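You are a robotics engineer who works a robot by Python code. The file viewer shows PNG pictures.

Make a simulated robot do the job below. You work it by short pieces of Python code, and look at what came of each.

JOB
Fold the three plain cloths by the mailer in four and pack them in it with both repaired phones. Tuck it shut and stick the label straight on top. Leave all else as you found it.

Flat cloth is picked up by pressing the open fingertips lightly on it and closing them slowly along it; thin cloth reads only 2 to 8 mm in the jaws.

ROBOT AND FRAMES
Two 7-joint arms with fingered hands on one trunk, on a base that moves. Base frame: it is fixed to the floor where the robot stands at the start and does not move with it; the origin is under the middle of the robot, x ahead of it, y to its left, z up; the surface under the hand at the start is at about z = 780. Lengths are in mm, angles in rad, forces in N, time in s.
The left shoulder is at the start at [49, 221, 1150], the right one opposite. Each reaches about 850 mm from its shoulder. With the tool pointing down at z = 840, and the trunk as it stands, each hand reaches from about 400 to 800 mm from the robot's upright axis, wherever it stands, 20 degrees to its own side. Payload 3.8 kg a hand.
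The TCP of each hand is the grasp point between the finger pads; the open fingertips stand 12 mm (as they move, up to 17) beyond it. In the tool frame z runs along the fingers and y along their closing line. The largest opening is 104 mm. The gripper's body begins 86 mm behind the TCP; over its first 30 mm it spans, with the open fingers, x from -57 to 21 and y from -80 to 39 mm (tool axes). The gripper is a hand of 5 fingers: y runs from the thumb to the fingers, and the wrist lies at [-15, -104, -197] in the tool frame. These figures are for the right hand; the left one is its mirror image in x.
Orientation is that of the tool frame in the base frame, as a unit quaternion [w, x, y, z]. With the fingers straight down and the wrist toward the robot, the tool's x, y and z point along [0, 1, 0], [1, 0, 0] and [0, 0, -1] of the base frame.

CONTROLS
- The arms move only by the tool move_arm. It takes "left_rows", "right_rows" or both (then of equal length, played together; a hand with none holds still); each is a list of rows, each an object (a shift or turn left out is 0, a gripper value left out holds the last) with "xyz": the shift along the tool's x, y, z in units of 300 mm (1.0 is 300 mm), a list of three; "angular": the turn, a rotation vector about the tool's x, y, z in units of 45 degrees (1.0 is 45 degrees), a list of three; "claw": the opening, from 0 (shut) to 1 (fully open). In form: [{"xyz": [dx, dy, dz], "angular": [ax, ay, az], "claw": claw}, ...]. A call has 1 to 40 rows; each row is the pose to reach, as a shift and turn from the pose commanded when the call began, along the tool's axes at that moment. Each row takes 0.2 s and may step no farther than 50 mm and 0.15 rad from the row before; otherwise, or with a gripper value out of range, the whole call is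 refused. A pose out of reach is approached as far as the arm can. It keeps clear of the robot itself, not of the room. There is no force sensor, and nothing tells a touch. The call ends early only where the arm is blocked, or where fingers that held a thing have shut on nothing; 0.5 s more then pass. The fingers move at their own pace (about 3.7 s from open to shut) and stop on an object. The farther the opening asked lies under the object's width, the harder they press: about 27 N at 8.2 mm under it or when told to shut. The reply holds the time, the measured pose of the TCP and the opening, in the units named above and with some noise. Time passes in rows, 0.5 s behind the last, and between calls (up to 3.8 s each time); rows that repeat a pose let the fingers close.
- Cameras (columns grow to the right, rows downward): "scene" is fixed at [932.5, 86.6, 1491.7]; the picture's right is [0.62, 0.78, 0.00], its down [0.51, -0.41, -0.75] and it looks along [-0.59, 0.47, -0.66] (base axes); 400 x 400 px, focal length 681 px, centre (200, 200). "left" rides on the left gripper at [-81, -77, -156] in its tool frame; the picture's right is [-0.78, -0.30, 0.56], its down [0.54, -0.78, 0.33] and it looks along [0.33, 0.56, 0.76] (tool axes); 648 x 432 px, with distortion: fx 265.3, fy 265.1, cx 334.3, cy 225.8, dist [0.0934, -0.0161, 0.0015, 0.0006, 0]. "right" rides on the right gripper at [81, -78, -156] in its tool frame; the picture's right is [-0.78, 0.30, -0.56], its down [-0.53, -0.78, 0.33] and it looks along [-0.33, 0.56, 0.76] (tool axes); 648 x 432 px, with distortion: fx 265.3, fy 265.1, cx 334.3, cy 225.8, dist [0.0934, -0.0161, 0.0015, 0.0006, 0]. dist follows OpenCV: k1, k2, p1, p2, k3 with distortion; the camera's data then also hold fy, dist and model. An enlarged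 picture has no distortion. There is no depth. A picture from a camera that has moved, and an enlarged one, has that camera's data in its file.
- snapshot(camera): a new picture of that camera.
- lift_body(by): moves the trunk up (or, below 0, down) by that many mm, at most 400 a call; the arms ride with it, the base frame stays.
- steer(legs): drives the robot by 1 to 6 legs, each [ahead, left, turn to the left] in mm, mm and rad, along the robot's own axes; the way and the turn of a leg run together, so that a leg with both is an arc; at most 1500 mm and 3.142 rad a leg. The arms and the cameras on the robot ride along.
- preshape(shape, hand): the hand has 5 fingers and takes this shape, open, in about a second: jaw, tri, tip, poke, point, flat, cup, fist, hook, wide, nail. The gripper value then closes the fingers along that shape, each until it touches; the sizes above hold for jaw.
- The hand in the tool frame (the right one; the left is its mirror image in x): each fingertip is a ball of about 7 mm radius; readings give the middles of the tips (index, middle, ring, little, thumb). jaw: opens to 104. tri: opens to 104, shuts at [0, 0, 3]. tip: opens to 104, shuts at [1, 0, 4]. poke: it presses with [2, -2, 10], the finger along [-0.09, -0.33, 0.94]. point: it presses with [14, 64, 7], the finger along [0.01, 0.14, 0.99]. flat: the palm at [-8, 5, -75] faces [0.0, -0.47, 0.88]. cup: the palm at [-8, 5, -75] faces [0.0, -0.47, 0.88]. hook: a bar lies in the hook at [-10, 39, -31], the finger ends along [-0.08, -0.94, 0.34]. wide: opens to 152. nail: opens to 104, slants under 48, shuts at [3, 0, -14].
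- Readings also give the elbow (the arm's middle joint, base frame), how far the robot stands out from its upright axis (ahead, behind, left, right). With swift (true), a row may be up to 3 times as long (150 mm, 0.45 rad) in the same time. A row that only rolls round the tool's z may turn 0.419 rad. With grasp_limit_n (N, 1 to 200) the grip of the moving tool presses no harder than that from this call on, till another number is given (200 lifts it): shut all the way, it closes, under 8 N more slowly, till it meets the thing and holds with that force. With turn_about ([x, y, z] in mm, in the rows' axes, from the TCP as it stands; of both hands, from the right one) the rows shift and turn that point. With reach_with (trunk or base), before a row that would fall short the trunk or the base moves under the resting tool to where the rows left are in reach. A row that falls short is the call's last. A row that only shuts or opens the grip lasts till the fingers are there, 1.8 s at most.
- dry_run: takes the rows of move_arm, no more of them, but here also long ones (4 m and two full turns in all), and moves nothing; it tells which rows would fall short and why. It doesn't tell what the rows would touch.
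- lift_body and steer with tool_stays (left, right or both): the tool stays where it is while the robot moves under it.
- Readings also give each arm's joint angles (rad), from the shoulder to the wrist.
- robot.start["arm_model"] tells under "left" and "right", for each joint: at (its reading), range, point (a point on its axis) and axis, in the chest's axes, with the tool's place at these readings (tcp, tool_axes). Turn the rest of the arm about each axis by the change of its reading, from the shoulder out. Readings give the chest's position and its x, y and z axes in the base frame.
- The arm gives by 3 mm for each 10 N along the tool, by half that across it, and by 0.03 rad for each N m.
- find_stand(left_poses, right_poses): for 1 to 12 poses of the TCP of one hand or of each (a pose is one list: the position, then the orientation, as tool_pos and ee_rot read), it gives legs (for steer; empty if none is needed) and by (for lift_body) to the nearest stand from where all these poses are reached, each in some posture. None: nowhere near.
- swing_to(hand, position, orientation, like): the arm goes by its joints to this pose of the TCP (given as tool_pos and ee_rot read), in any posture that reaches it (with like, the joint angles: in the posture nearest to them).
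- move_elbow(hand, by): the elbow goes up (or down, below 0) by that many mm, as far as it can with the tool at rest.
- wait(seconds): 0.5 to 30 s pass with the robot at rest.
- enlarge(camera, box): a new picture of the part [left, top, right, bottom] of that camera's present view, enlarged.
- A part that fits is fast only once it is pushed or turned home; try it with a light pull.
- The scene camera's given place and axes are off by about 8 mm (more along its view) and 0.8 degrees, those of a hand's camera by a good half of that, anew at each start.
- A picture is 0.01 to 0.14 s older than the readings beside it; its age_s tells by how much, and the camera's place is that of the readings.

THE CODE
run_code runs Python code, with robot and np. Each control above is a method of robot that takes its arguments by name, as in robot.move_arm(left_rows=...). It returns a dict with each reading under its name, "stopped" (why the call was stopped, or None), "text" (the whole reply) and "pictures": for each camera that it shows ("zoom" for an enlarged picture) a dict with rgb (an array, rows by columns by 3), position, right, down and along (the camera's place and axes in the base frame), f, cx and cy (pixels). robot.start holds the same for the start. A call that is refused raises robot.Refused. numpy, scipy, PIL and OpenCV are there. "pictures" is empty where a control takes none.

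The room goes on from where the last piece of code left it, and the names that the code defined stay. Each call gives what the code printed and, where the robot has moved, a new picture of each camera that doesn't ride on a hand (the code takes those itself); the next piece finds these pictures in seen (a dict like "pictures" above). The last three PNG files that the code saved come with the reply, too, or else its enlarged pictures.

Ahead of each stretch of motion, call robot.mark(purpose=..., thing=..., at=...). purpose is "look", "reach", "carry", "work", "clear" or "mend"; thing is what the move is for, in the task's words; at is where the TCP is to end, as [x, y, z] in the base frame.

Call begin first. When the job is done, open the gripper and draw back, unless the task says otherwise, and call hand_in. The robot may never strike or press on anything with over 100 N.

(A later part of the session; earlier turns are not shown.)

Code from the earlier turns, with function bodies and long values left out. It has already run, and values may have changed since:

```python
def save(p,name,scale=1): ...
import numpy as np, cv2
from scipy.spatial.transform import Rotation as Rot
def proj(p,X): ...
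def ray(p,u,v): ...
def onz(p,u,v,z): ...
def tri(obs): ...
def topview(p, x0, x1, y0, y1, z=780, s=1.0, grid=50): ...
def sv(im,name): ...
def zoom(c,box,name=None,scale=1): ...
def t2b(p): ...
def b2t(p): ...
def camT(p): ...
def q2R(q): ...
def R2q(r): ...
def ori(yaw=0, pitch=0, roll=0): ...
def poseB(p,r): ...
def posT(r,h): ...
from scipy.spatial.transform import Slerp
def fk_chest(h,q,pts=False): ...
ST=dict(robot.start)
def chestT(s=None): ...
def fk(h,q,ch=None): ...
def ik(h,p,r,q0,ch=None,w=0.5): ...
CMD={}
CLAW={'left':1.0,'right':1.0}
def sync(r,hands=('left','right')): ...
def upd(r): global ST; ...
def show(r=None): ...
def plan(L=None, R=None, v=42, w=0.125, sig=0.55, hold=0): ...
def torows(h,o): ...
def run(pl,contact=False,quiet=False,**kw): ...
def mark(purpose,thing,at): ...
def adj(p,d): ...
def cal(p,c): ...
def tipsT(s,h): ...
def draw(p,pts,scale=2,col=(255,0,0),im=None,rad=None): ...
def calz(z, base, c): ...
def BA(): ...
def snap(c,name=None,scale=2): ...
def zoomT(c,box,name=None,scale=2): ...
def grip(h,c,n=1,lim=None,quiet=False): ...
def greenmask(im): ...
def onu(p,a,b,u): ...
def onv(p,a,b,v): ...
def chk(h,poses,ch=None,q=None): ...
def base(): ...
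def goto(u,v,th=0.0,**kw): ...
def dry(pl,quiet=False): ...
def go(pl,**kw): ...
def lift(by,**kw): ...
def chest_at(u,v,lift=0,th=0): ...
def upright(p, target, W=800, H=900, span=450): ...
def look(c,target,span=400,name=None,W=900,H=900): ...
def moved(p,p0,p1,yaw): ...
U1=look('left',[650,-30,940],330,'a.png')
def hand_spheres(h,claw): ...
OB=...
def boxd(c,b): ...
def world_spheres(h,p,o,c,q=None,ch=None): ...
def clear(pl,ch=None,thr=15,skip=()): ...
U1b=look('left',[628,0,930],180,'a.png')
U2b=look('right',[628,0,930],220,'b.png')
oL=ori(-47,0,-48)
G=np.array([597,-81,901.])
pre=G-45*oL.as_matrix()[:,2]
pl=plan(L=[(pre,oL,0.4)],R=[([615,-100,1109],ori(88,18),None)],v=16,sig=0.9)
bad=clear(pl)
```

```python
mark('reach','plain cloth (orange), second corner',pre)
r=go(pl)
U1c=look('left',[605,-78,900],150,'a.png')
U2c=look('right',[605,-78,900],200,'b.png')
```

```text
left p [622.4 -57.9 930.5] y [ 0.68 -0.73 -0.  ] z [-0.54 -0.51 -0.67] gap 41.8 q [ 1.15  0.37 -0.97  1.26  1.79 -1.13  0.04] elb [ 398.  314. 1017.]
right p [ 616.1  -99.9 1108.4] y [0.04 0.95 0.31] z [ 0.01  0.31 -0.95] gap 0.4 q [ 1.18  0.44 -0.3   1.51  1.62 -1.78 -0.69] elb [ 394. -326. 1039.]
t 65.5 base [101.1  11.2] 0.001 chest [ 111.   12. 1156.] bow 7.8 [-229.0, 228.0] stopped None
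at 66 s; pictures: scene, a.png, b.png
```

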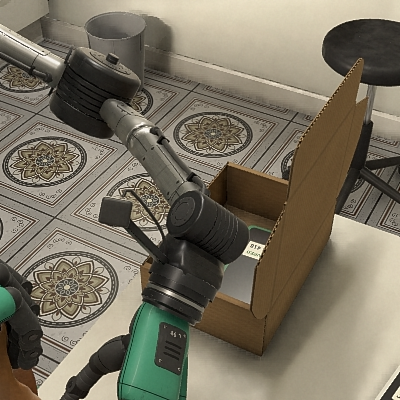

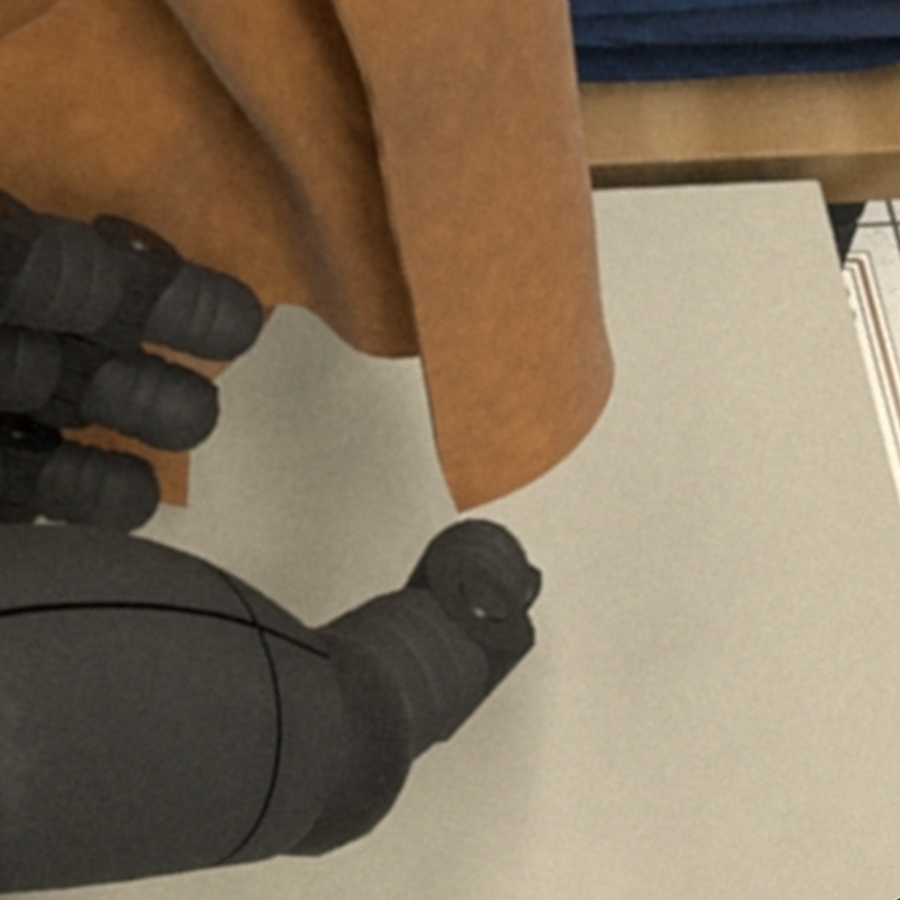

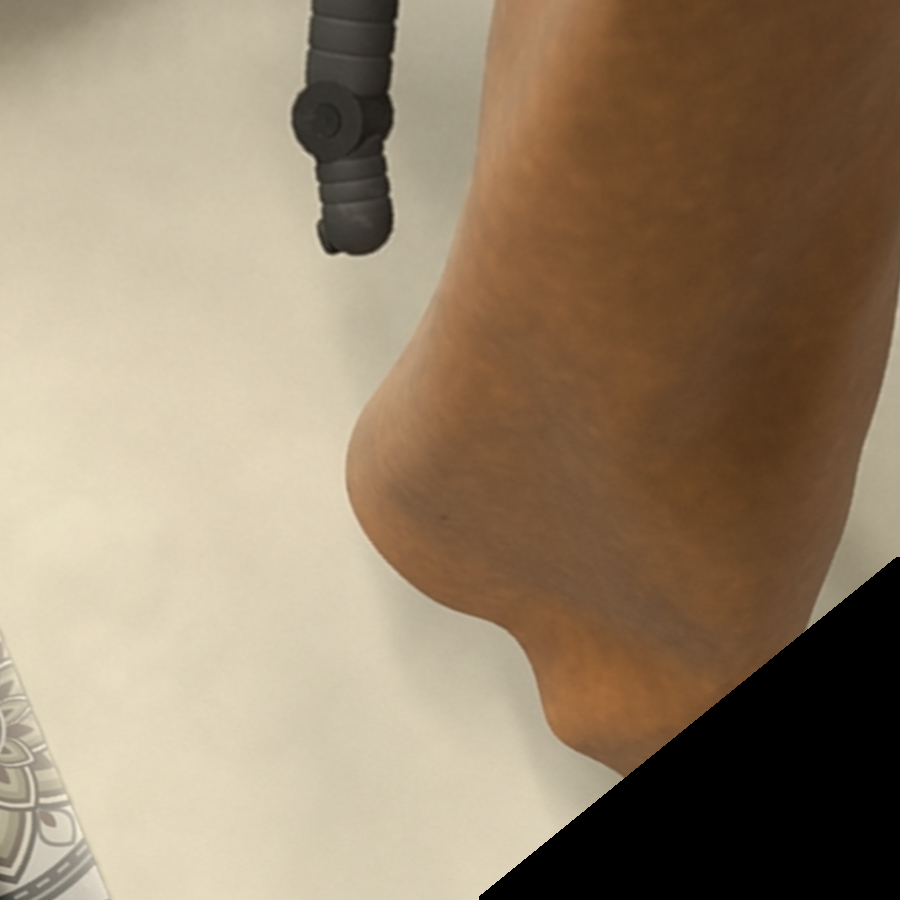

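```python
U1c=look('left',[605,-78,900],150)
U2c=look('right',[605,-78,900],200)
m=lambda p: moved(p,[641.7,-53.5,1109],[616.1,-99.9,1108.4],16)
print('B',tri([(m(U1),473,553),(m(U1b),421,437),(U1c,458,512)]))
print('fold',tri([(U1c,612,385),(U2c,375,555)]),tri([(U1c,560,460),(U2c,346,470)]))
for z in(880,890,900,910): X=onz(U1c,458,512,z); print(z,X,proj(U2c,X))
def tips_at(h,p,o,gap): 
    s=-1 if h=='left' else 1
    return np.asarray(p)+o.apply(np.array([[6*s,gap/2+7,4],[-11*s,gap/2+7,4],[-28*s,gap/2+7,0],[0,-gap/2-8,3]]))
G=np.array([596,-80,903.])
im=draw(U1c,tips_at('left',G,oL,42),1,(0,0,255),rad=7); im=draw(U1c,tips_at('left',G,oL,0),1,(255,0,0),im,rad=7); sv(im,'a.png')
im=draw(U2c,tips_at('left',G,oL,42),1,(0,0,255),rad=7); im=draw(U2c,tips_at('left',G,oL,0),1,(255,0,0),im,rad=7);im=draw(U2c,tipsT(ST,'left'),1,(0,255,0),im,rad=7); sv(im,'b.png')
```

```text
B (array([604.39, -68.46, 899.01]), array([1.75, 1.96, 1.56]))
fold (array([577.74, -91.37, 897.72]), array([1.81, 1.81])) (array([584.63, -73.14, 901.74]), array([2.6, 2.6]))
880 [603.62 -77.2  880.  ] [443.18 485.26]
890 [604.04 -71.67 890.  ] [433.59 447.52]
900 [604.46 -66.13 900.  ] [423.64 408.35]
910 [604.88 -60.6  910.  ] [413.3  367.65]
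at 66 s; pictures: a.png, b.png
```

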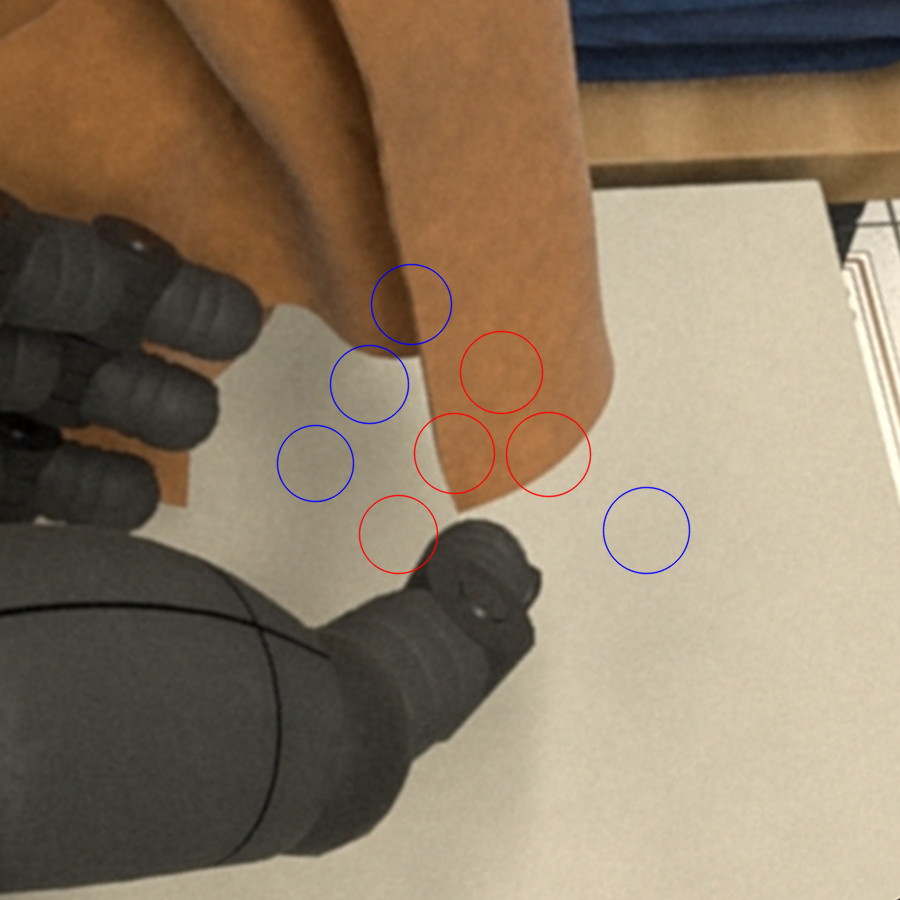

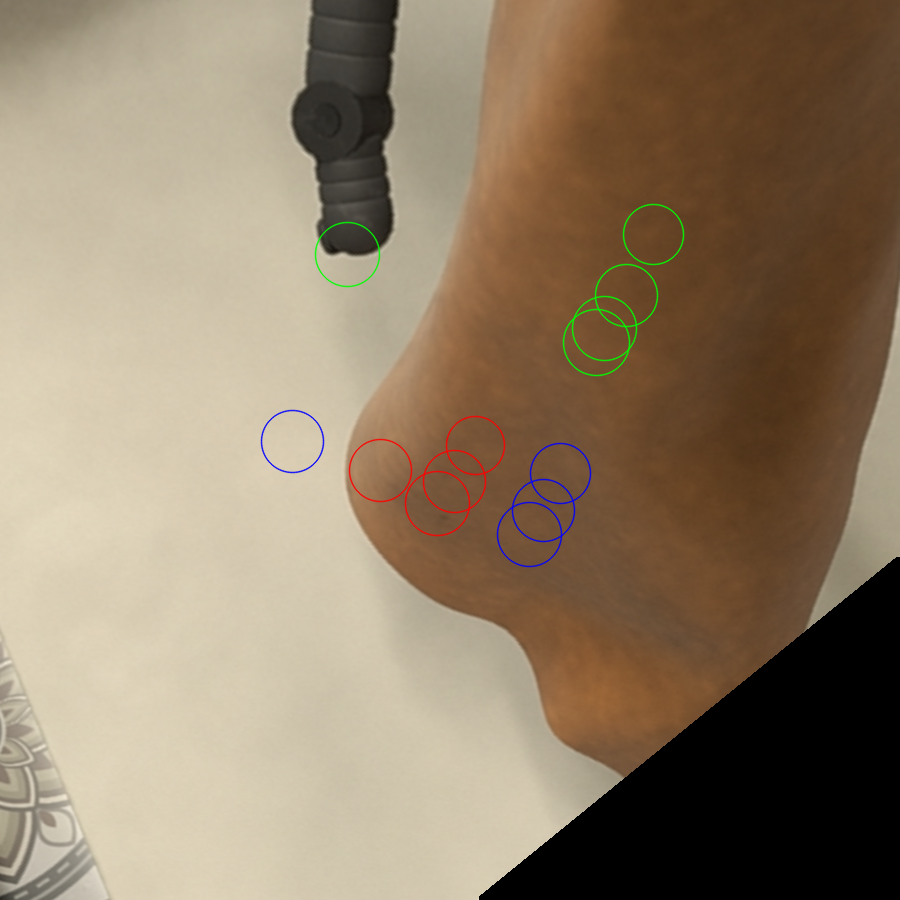

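```python
G=np.array([594,-75,911.])
mark('reach','plain cloth (orange), second corner',G)
r=go(plan(L=[(G,oL,0.4)],v=14))
U1d=look('left',G,130,'a.png')
```

```text
left p [594.6 -74.8 910. ] y [ 0.68 -0.73  0.  ] z [-0.54 -0.51 -0.67] gap 41.8 q [ 1.1   0.4  -1.03  1.38  1.76 -1.04  0.09] elb [ 389.  323. 1005.]
right p [ 616.8  -99.7 1108.8] y [0.04 0.95 0.31] z [ 0.01  0.31 -0.95] gap 0.4 q [ 1.17  0.44 -0.3   1.52  1.62 -1.78 -0.7 ] elb [ 394. -326. 1039.]
t 67.0 base [101.1  11.2] 0.001 chest [ 111.   12. 1156.] bow 7.9 [-229.0, 228.0] stopped None
at 68 s; pictures: scene, a.png
```

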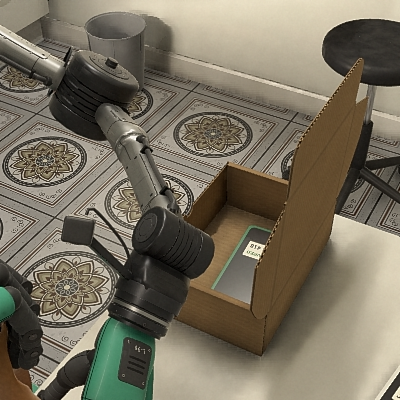

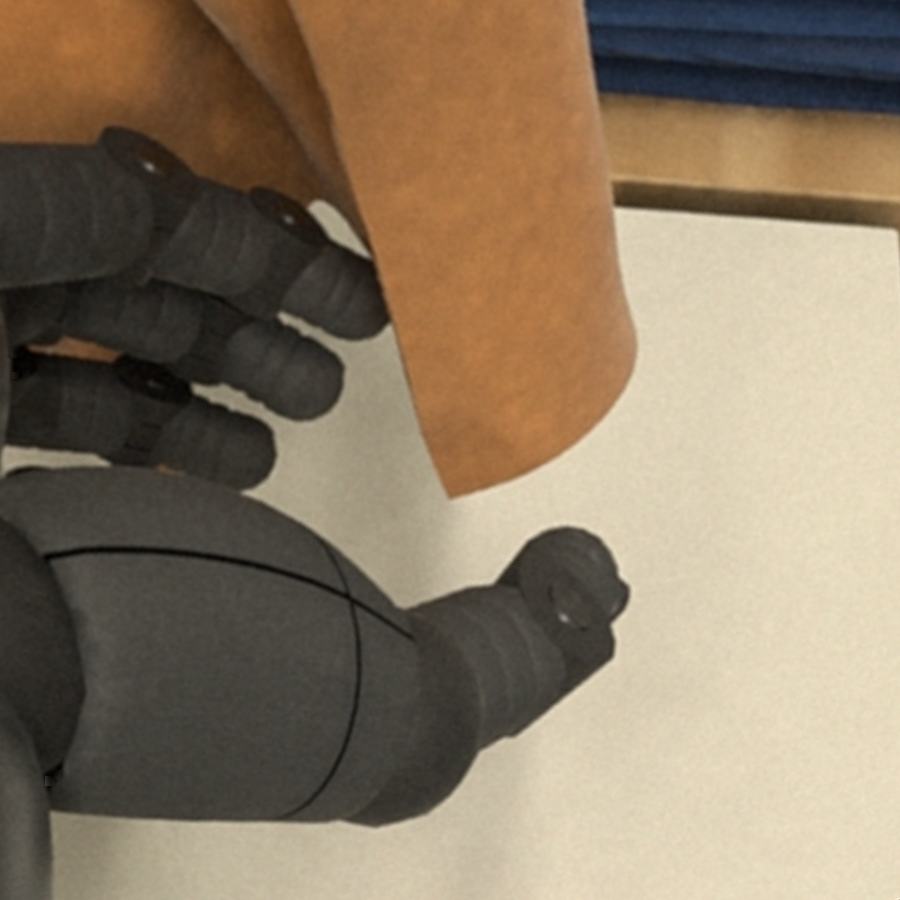

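```python
print('B',tri([(U1c,458,512),(U1d,451,497)]),tri([(m(U1),473,553),(m(U1b),421,437),(U1c,458,512),(U1d,451,497)]))
G=np.array([587,-79,912.])
r=run(plan(L=[(G,oL,0.33,2),(None,None,0.0,5)],sig=0.3),grasp_limit_n=16); print(r['left_fingertips'])
U1e=look('left',G,130,'a.png'); U2e=look('right',G,200,'b.png')
```

```text
B (array([ 599.75, -129.64,  792.21]), array([3.38, 3.38])) (array([600.19, -65.33, 906.34]), array([1.81, 3.19, 5.07, 8.01]))
left p [587.2 -78.3 912.1] y [ 0.68 -0.73  0.  ] z [-0.54 -0.51 -0.67] gap 0.0 q [ 1.1   0.41 -1.03  1.42  1.74 -1.03  0.12] elb [ 386.  326. 1004.]
right p [ 616.7  -99.8 1108.7] y [0.04 0.95 0.31] z [ 0.01  0.31 -0.95] gap 0.4 q [ 1.17  0.44 -0.3   1.52  1.62 -1.78 -0.7 ] elb [ 394. -326. 1039.]
t 72.4 base [101.1  11.2] 0.001 chest [ 111.   12. 1156.] bow 7.9 [-229.0, 228.0] stopped None
[[-1.9, 5.0, 4.9], [10.9, 0.9, 4.0], [27.0, -0.4, 0.4], [42.3, 2.4, -11.6], [1.9, -4.2, 3.8]]
at 74 s; pictures: scene, a.png, b.png
```

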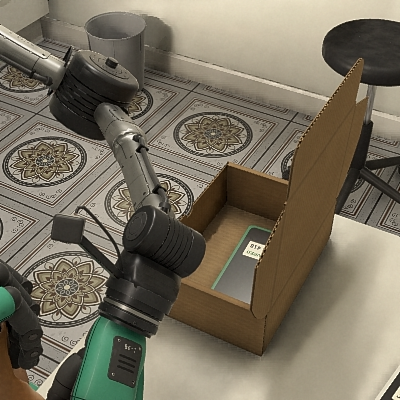

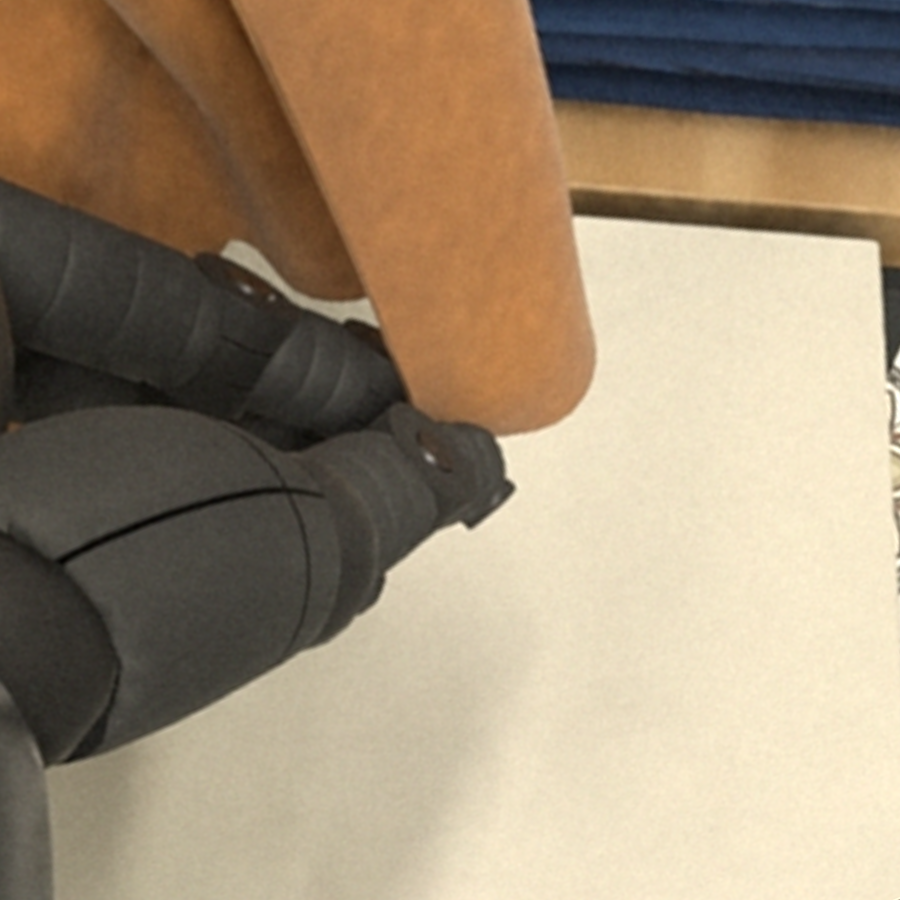

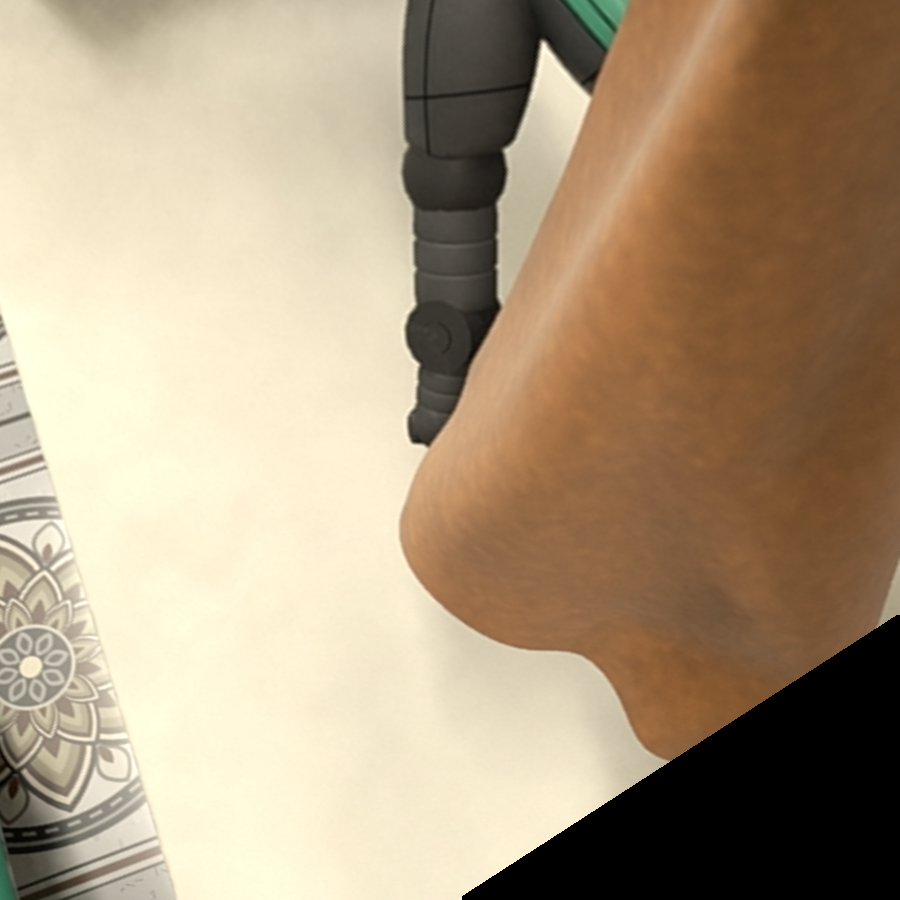

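```python
def slerp(a,b,t): return Slerp([0,1],Rot.concatenate([a,b]))(t)
def spread(pR1,oR1,oL1,d,az=90,n=4):
    pR,oR=CMD['right']; pL,oLc=CMD['left']; e0=pL-pR; d0=np.linalg.norm(e0); e0=e0/d0
    e1=np.array([np.cos(np.radians(az)),np.sin(np.radians(az)),0]); ax=np.cross(e0,e1); an=np.arctan2(np.linalg.norm(ax),e0@e1); ax/=np.linalg.norm(ax)
    Lw=[];Rw=[]
    for i in range(1,n+1):
        t=i/n; p=pR+(np.array(pR1)-pR)*t; dd=d if i==n else min(d,d0)-5
        Rw.append((p,slerp(oR,oR1,t),None)); Lw.append((p+dd*Rot.from_rotvec(ax*an*t).apply(e0),slerp(oLc,oL1,t),None))
    return Lw,Rw
Lw,Rw=spread([630,-135,1035],ori(55,15),ori(-25,12,-8),196)
pl=plan(L=Lw,R=Rw,v=26)
if not clear(pl,thr=5):
    mark('work','plain cloth (orange): spread',Lw[-1][0])
    r=go(pl); print(r['left_fingertips'],r['right_fingertips'])
    a=snap('left','a.png'); b=snap('right','b.png'); U3=look('scene',[630,-30,960],330,'c.png')
```

```text
clearance (mm,row,sphere): ok
left p [ 630.7   59.8 1034.6] y [ 0.89 -0.41  0.21] z [ 0.13 -0.21 -0.97] gap 0.0 q [ 1.37  0.81 -1.04  2.03  1.03 -1.18  0.74] elb [ 363.  427. 1091.]
right p [ 630.9 -133.  1034.6] y [0.55 0.79 0.26] z [ 0.15  0.21 -0.97] gap 0.4 q [ 0.84  0.61 -0.24  1.88  1.27 -1.48 -0.31] elb [ 329. -372.  984.]
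t 76.8 base [101.1  11.2] 0.001 chest [ 111.   12. 1156.] bow 7.9 [-229.0, 228.0] stopped None
[[-1.9, 5.0, 4.9], [11.4, -2.1, 2.6], [27.0, -0.4, 0.4], [42.3, 2.4, -11.6], [1.7, -3.7, 4.5]] [[7.8, 3.4, 2.3], [-10.9, 11.3, 5.8], [-27.2, 2.1, 1.3], [-41.4, 2.7, -11.4], [-3.4, 7.3, -3.5]]
at 79 s; pictures: scene, a.png, b.png, c.png
```

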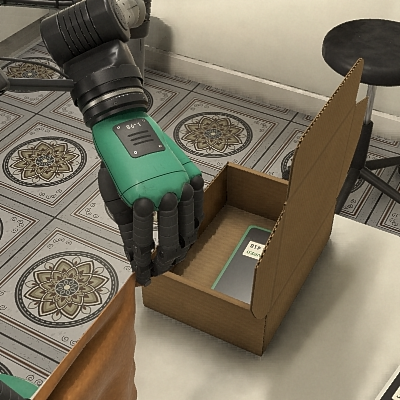

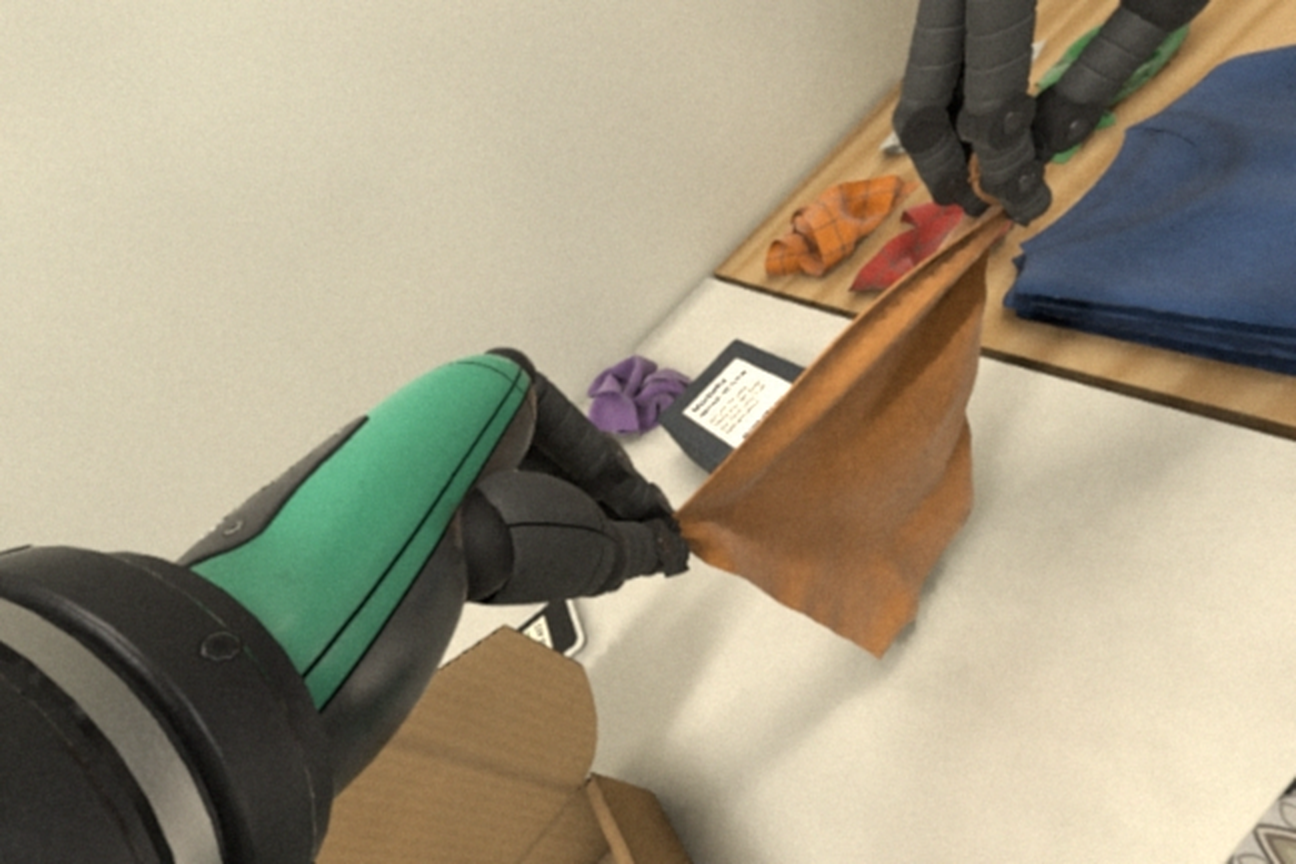

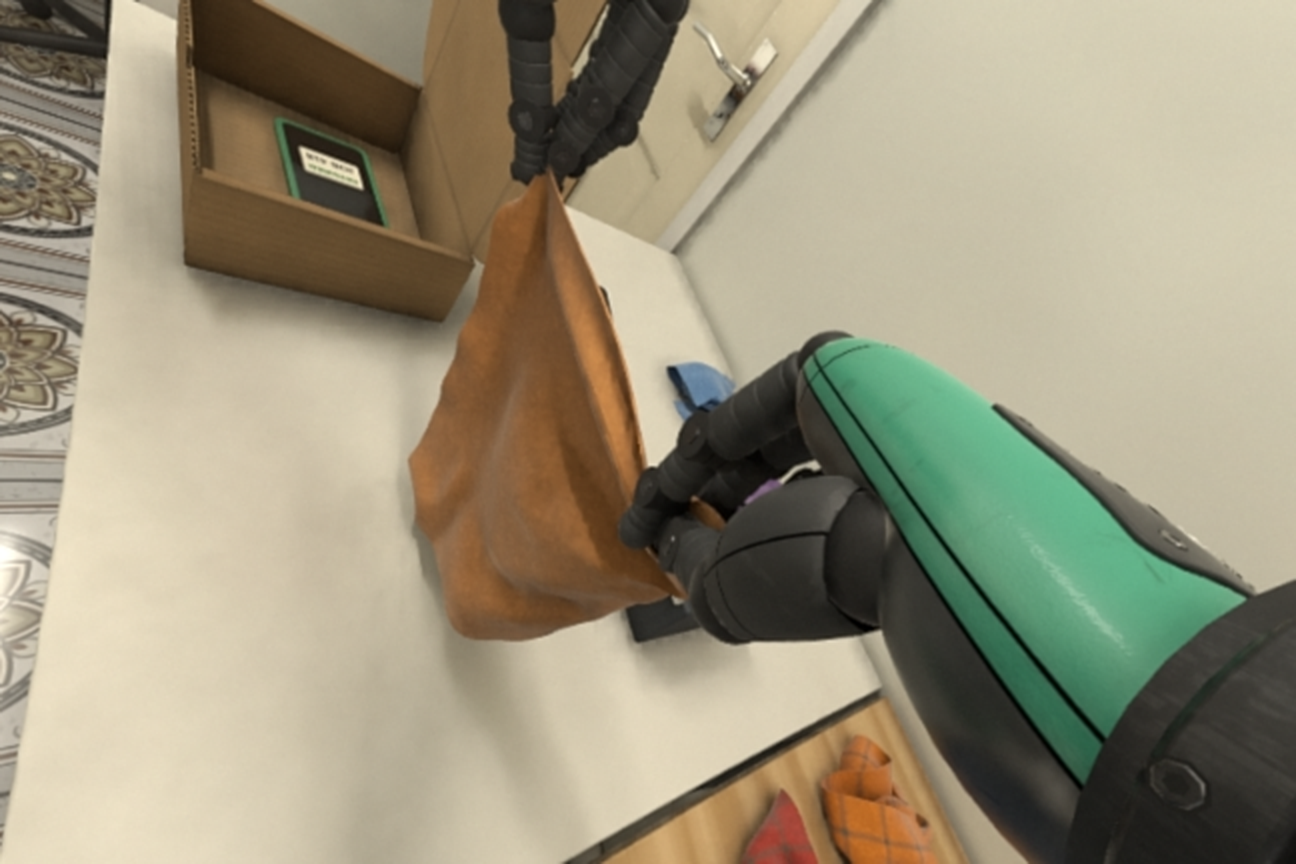

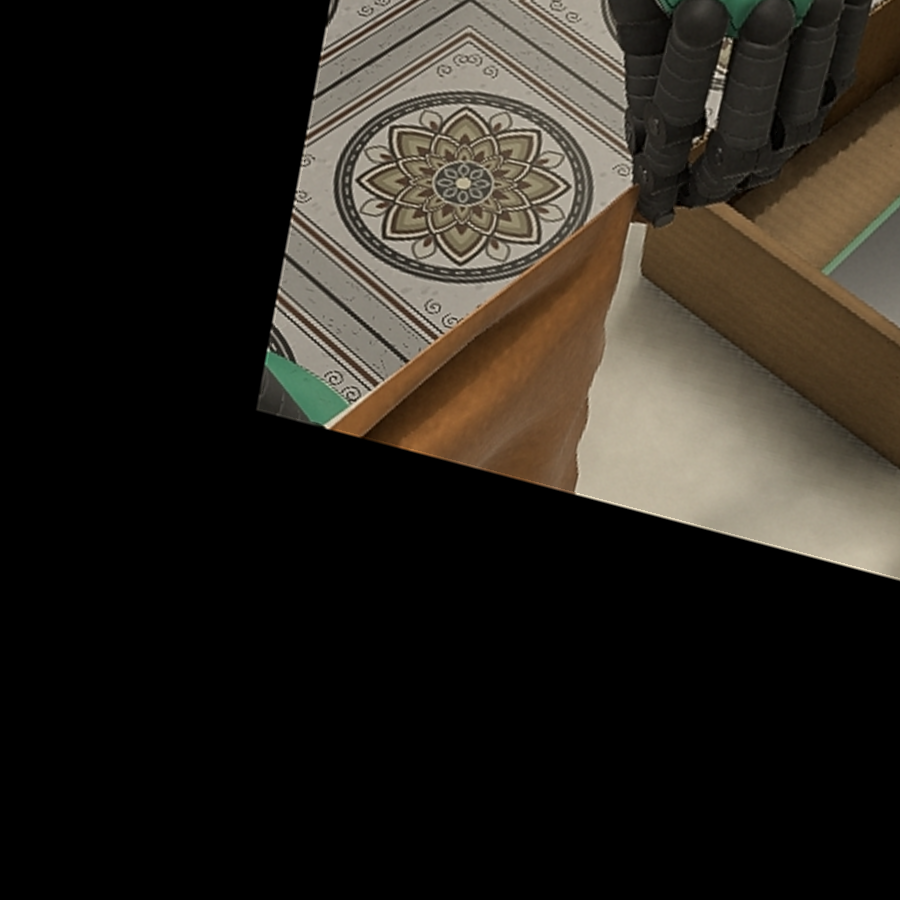

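```python
Za=zoomT('left',[325,60,545,340],'a.png'); Zb=zoomT('right',[190,70,380,330],'b.png')
print('bottom left corner',tri([(a,881/2,659/2),(b,409/2,461/2)]))
```

```text
bottom left corner (array([629.59,  22.59, 830.35]), array([6.06, 6.06]))
at 79 s; pictures: a.png, b.png
```

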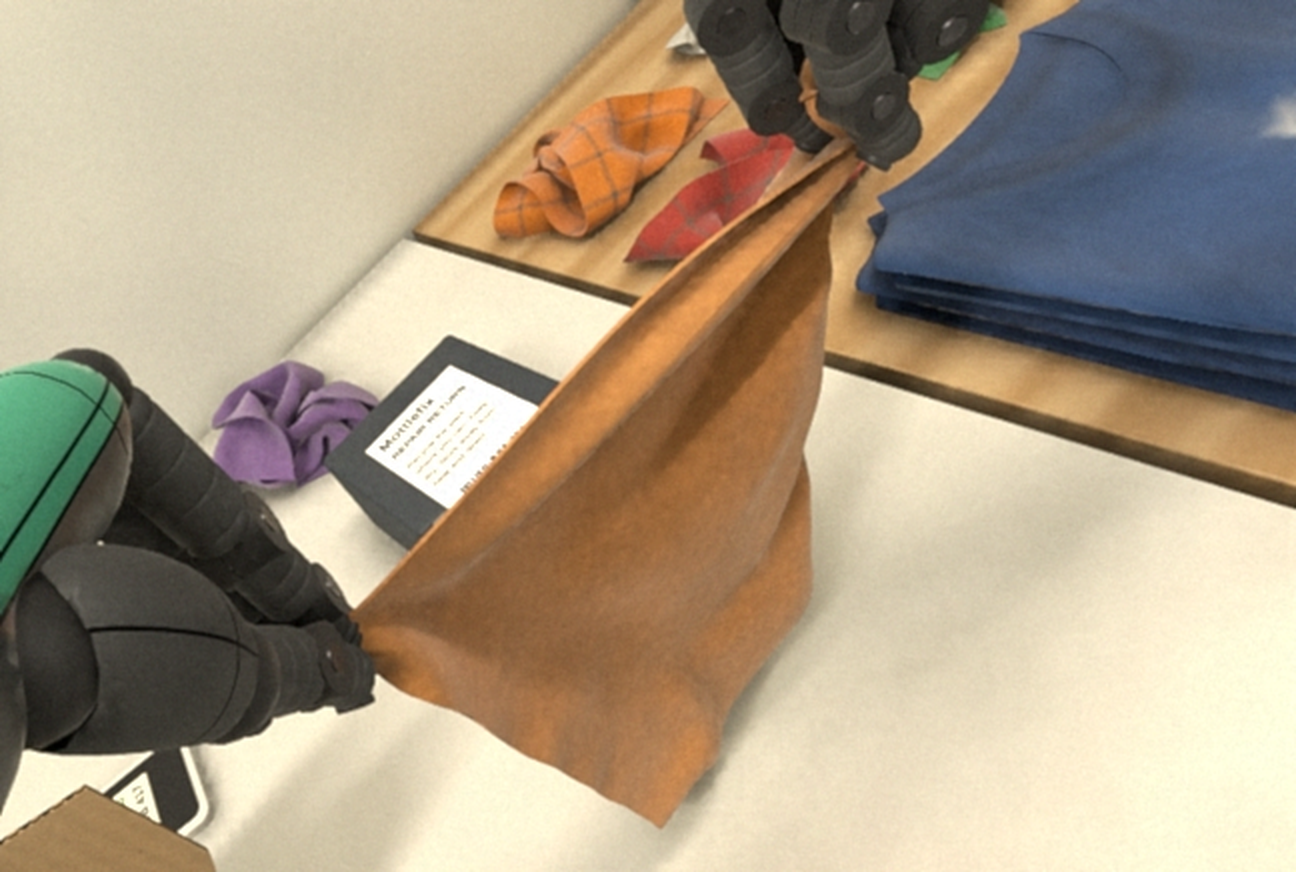

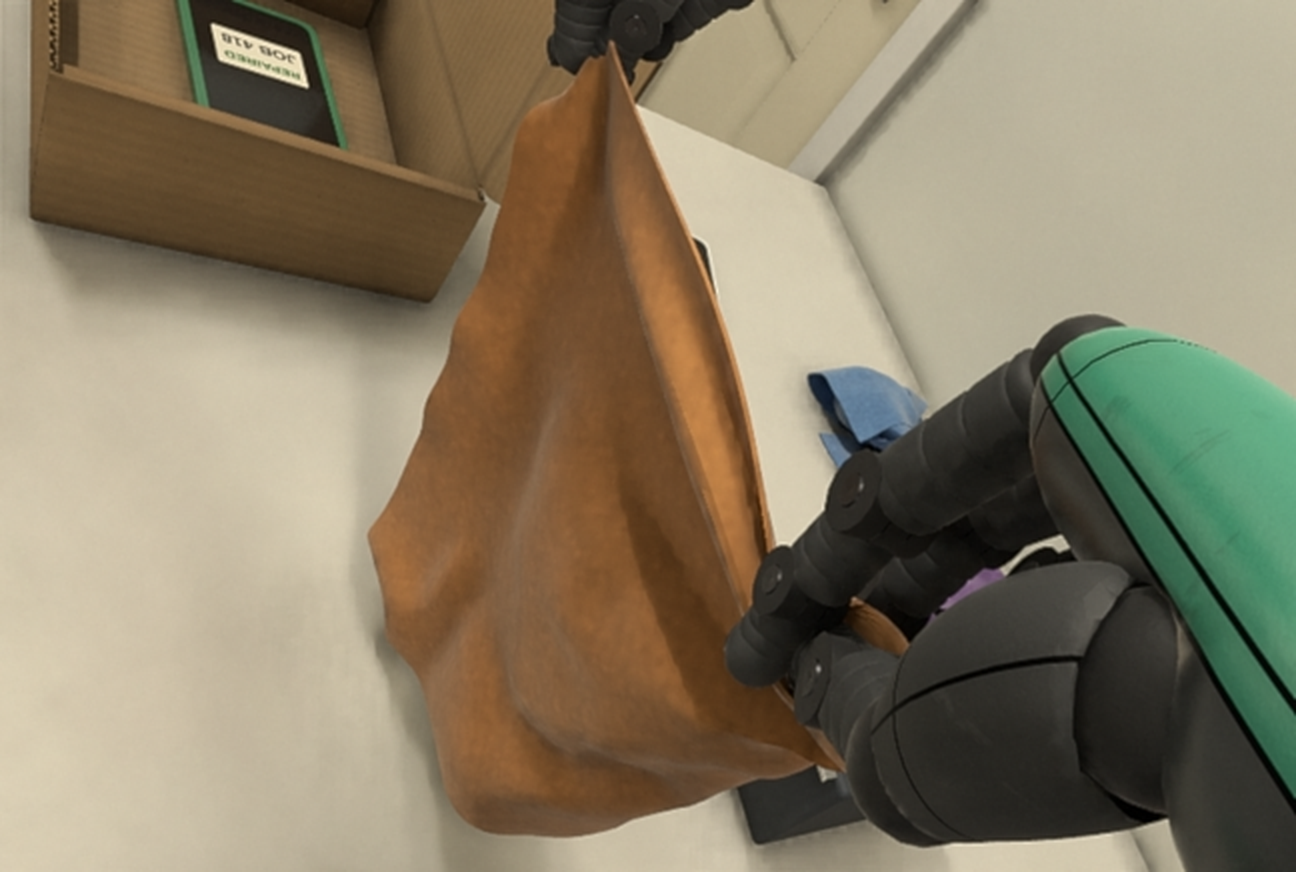

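```python
pl=plan(L=[([640,55,1045],ori(-20,12,-8),None)],R=[([640,-143,1045],ori(8,15,12),None)],v=20,w=0.11)
if not clear(pl,thr=5):
    mark('work','plain cloth (orange): spread',[640,-143,1045])
    r=go(pl)
    a=snap('left'); b=snap('right'); Za=zoomT('left',[325,40,565,340],'a.png'); Zb=zoomT('right',[20,20,400,380],'b.png')
```

```text
clearance (mm,row,sphere): ok
left p [ 640.3   53.4 1045.1] y [ 0.92 -0.34  0.21] z [ 0.14 -0.2  -0.97] gap 0.0 q [ 1.4   0.75 -1.04  2.    0.97 -1.24  0.84] elb [ 375.  414. 1095.]
right p [ 639.7 -141.5 1045.5] y [0.95 0.13 0.26] z [ 0.23  0.25 -0.94] gap 0.4 q [ 0.77  0.59 -0.26  2.14  0.71 -1.52  0.55] elb [ 318. -367.  968.]
t 81.5 base [101.1  11.2] 0.001 chest [ 111.   12. 1156.] bow 7.9 [-229.0, 228.0] stopped None
at 83 s; pictures: scene, a.png, b.png
```

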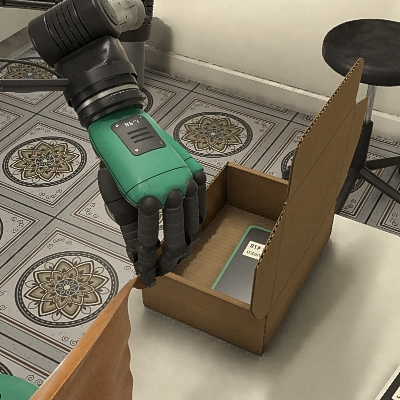

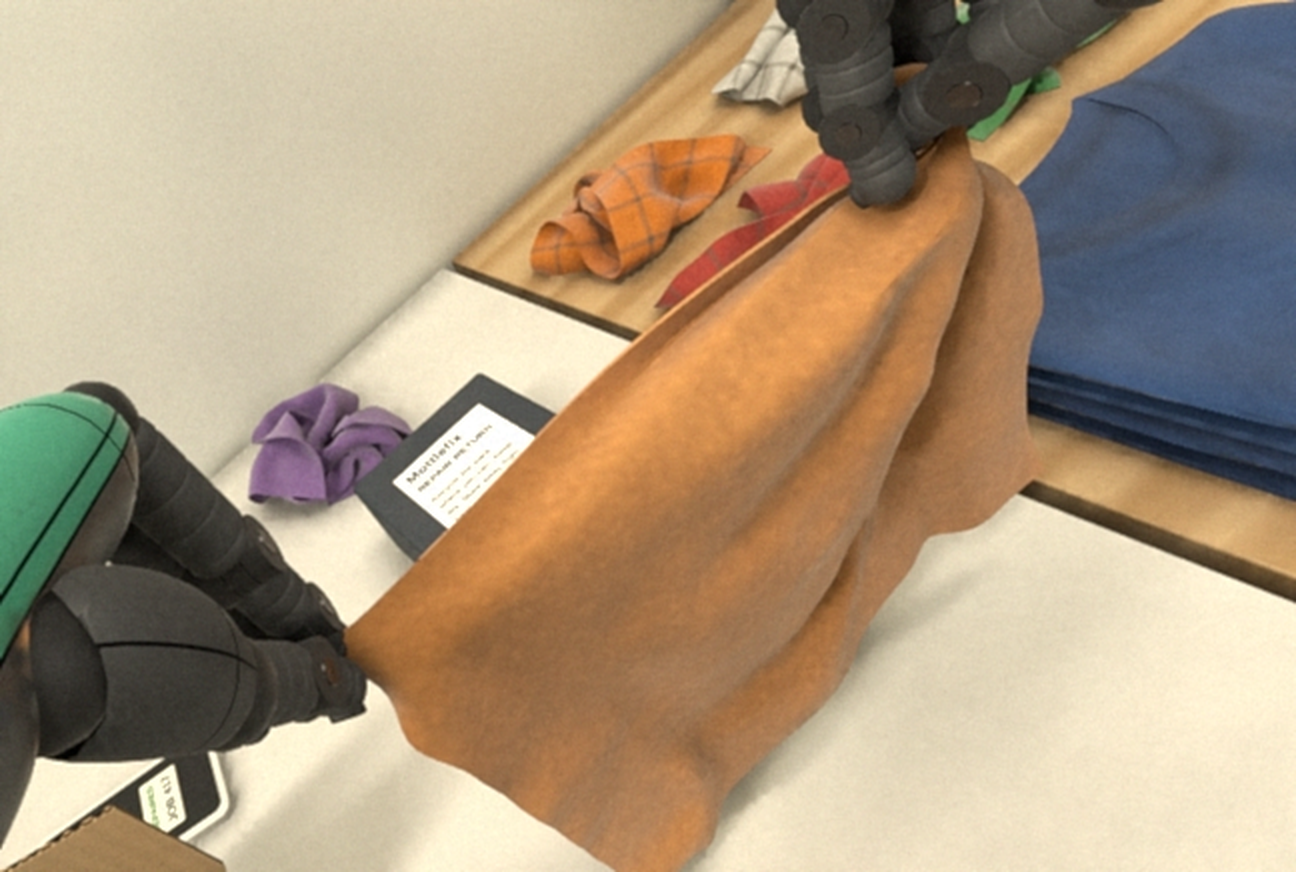

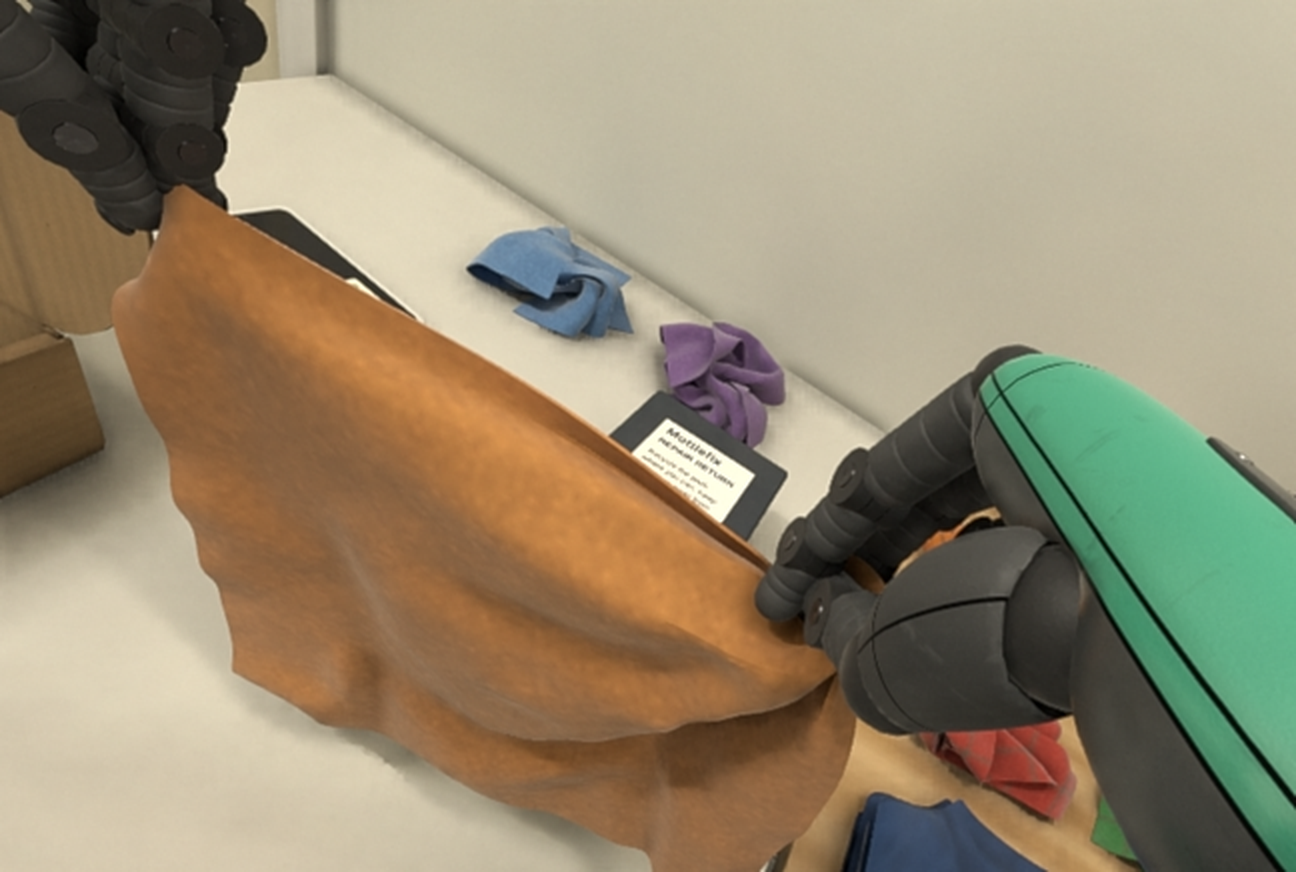

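```python
save(a,'a.png',2); save(b,'b.png',2)
U1=look('left',[640,-50,930],420,'c.png')
```

```text
at 83 s; pictures: a.png, b.png, c.png
```

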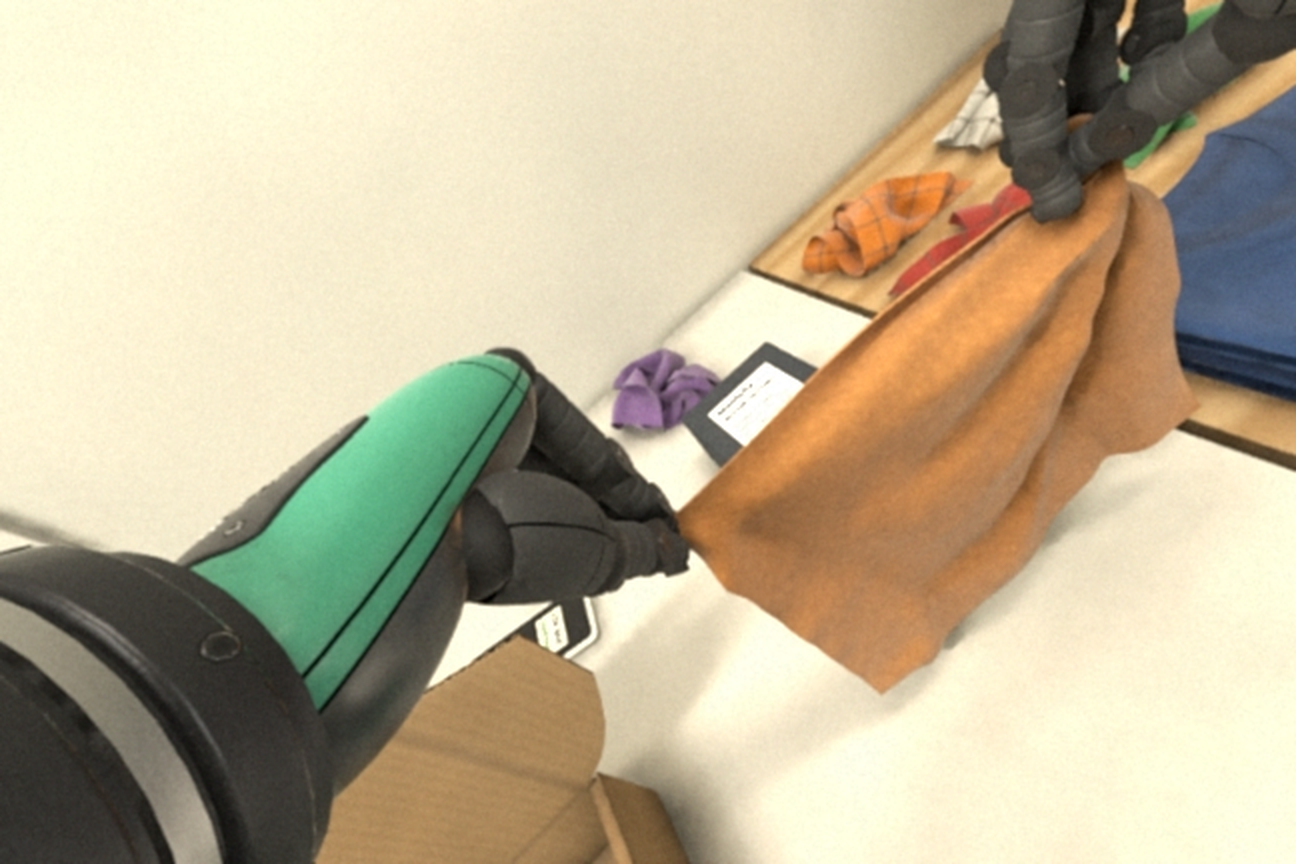

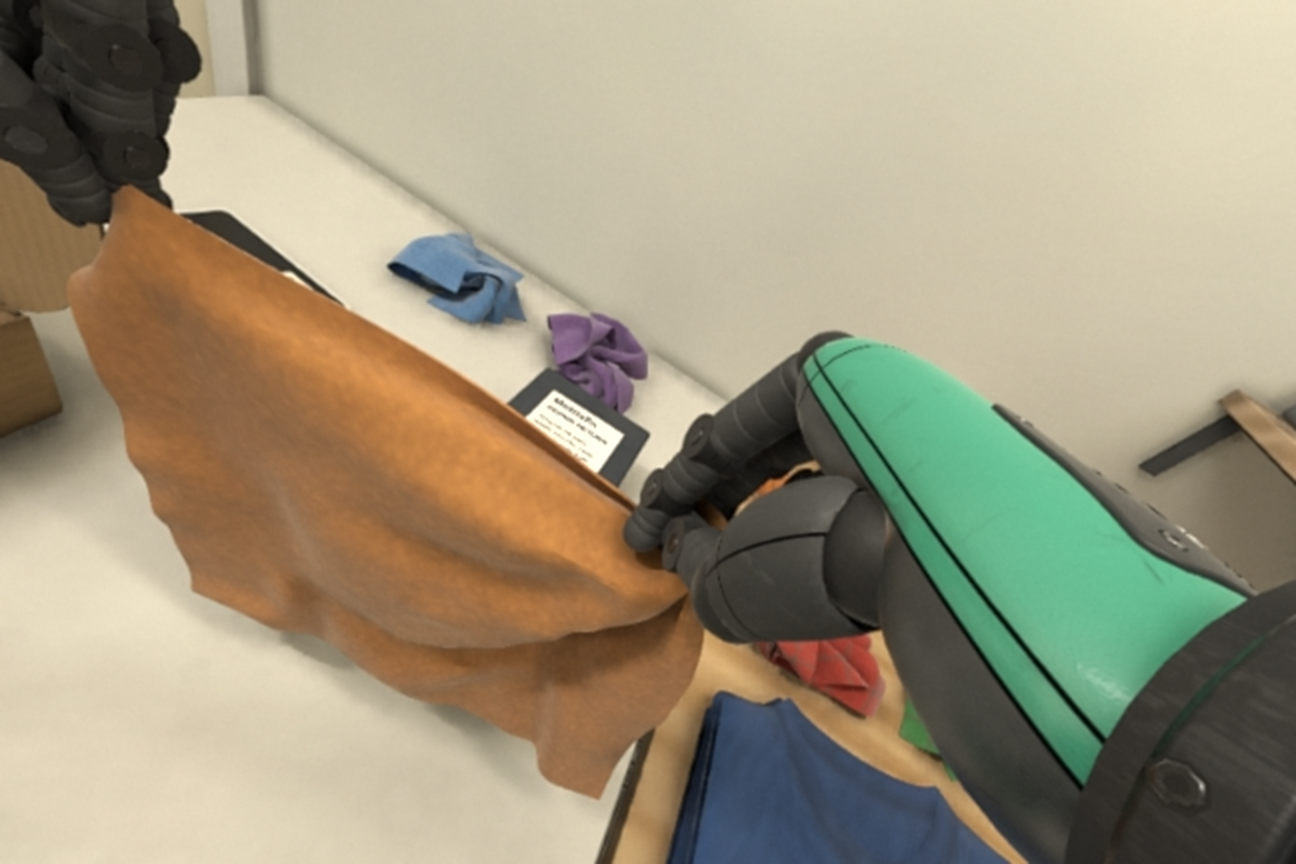

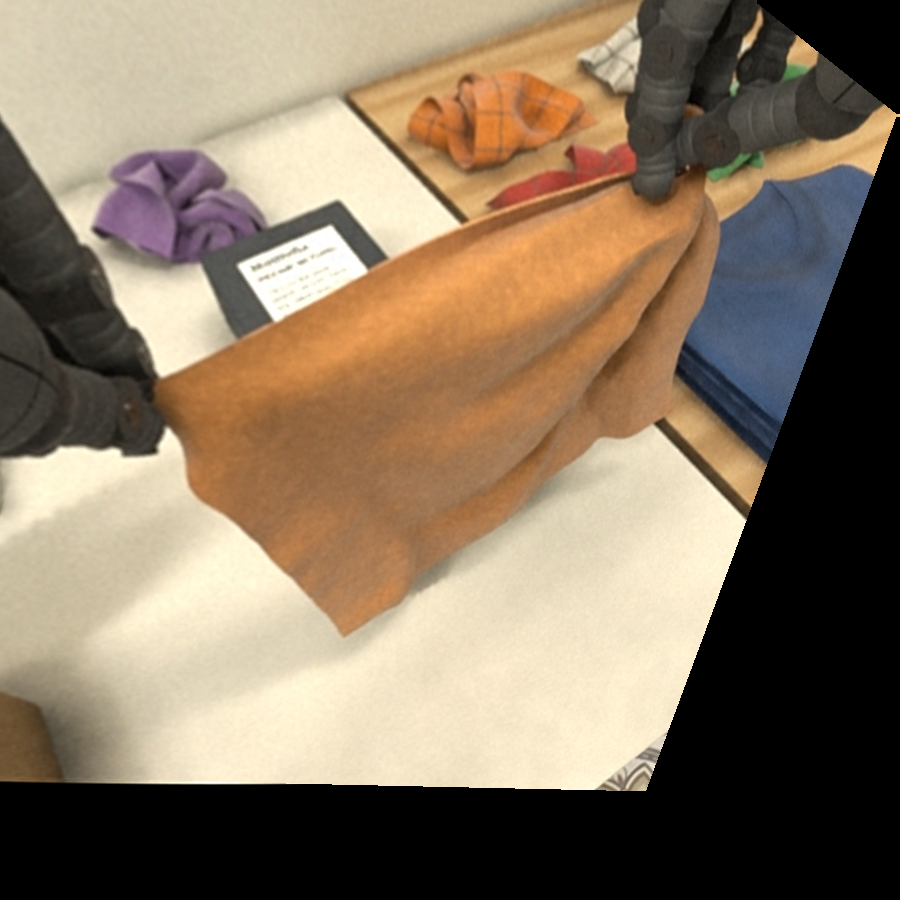

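```python
print('C',tri([(a,883/2,694/2),(b,193/2,590/2)]))
print('D',tri([(a,1199/2,405/2),(b,599/2,799/2)]))
print('B',tri([(a,677/2,512/2),(b,128/2,185/2)]))
a2=snap('left');b2=snap('right')
sv(np.vstack([np.hstack([a['rgb'],a2['rgb']]),np.hstack([b['rgb'],b2['rgb']])]),'a.png')
```

```text
C (array([621.88,  30.43, 853.51]), array([3.76, 3.76]))
D (array([ 620.42, -198.8 ,  869.  ]), array([6.88, 6.88]))
B (array([ 638.69,   42.13, 1059.06]), array([2.38, 2.38]))
at 83 s; pictures: a.png
```

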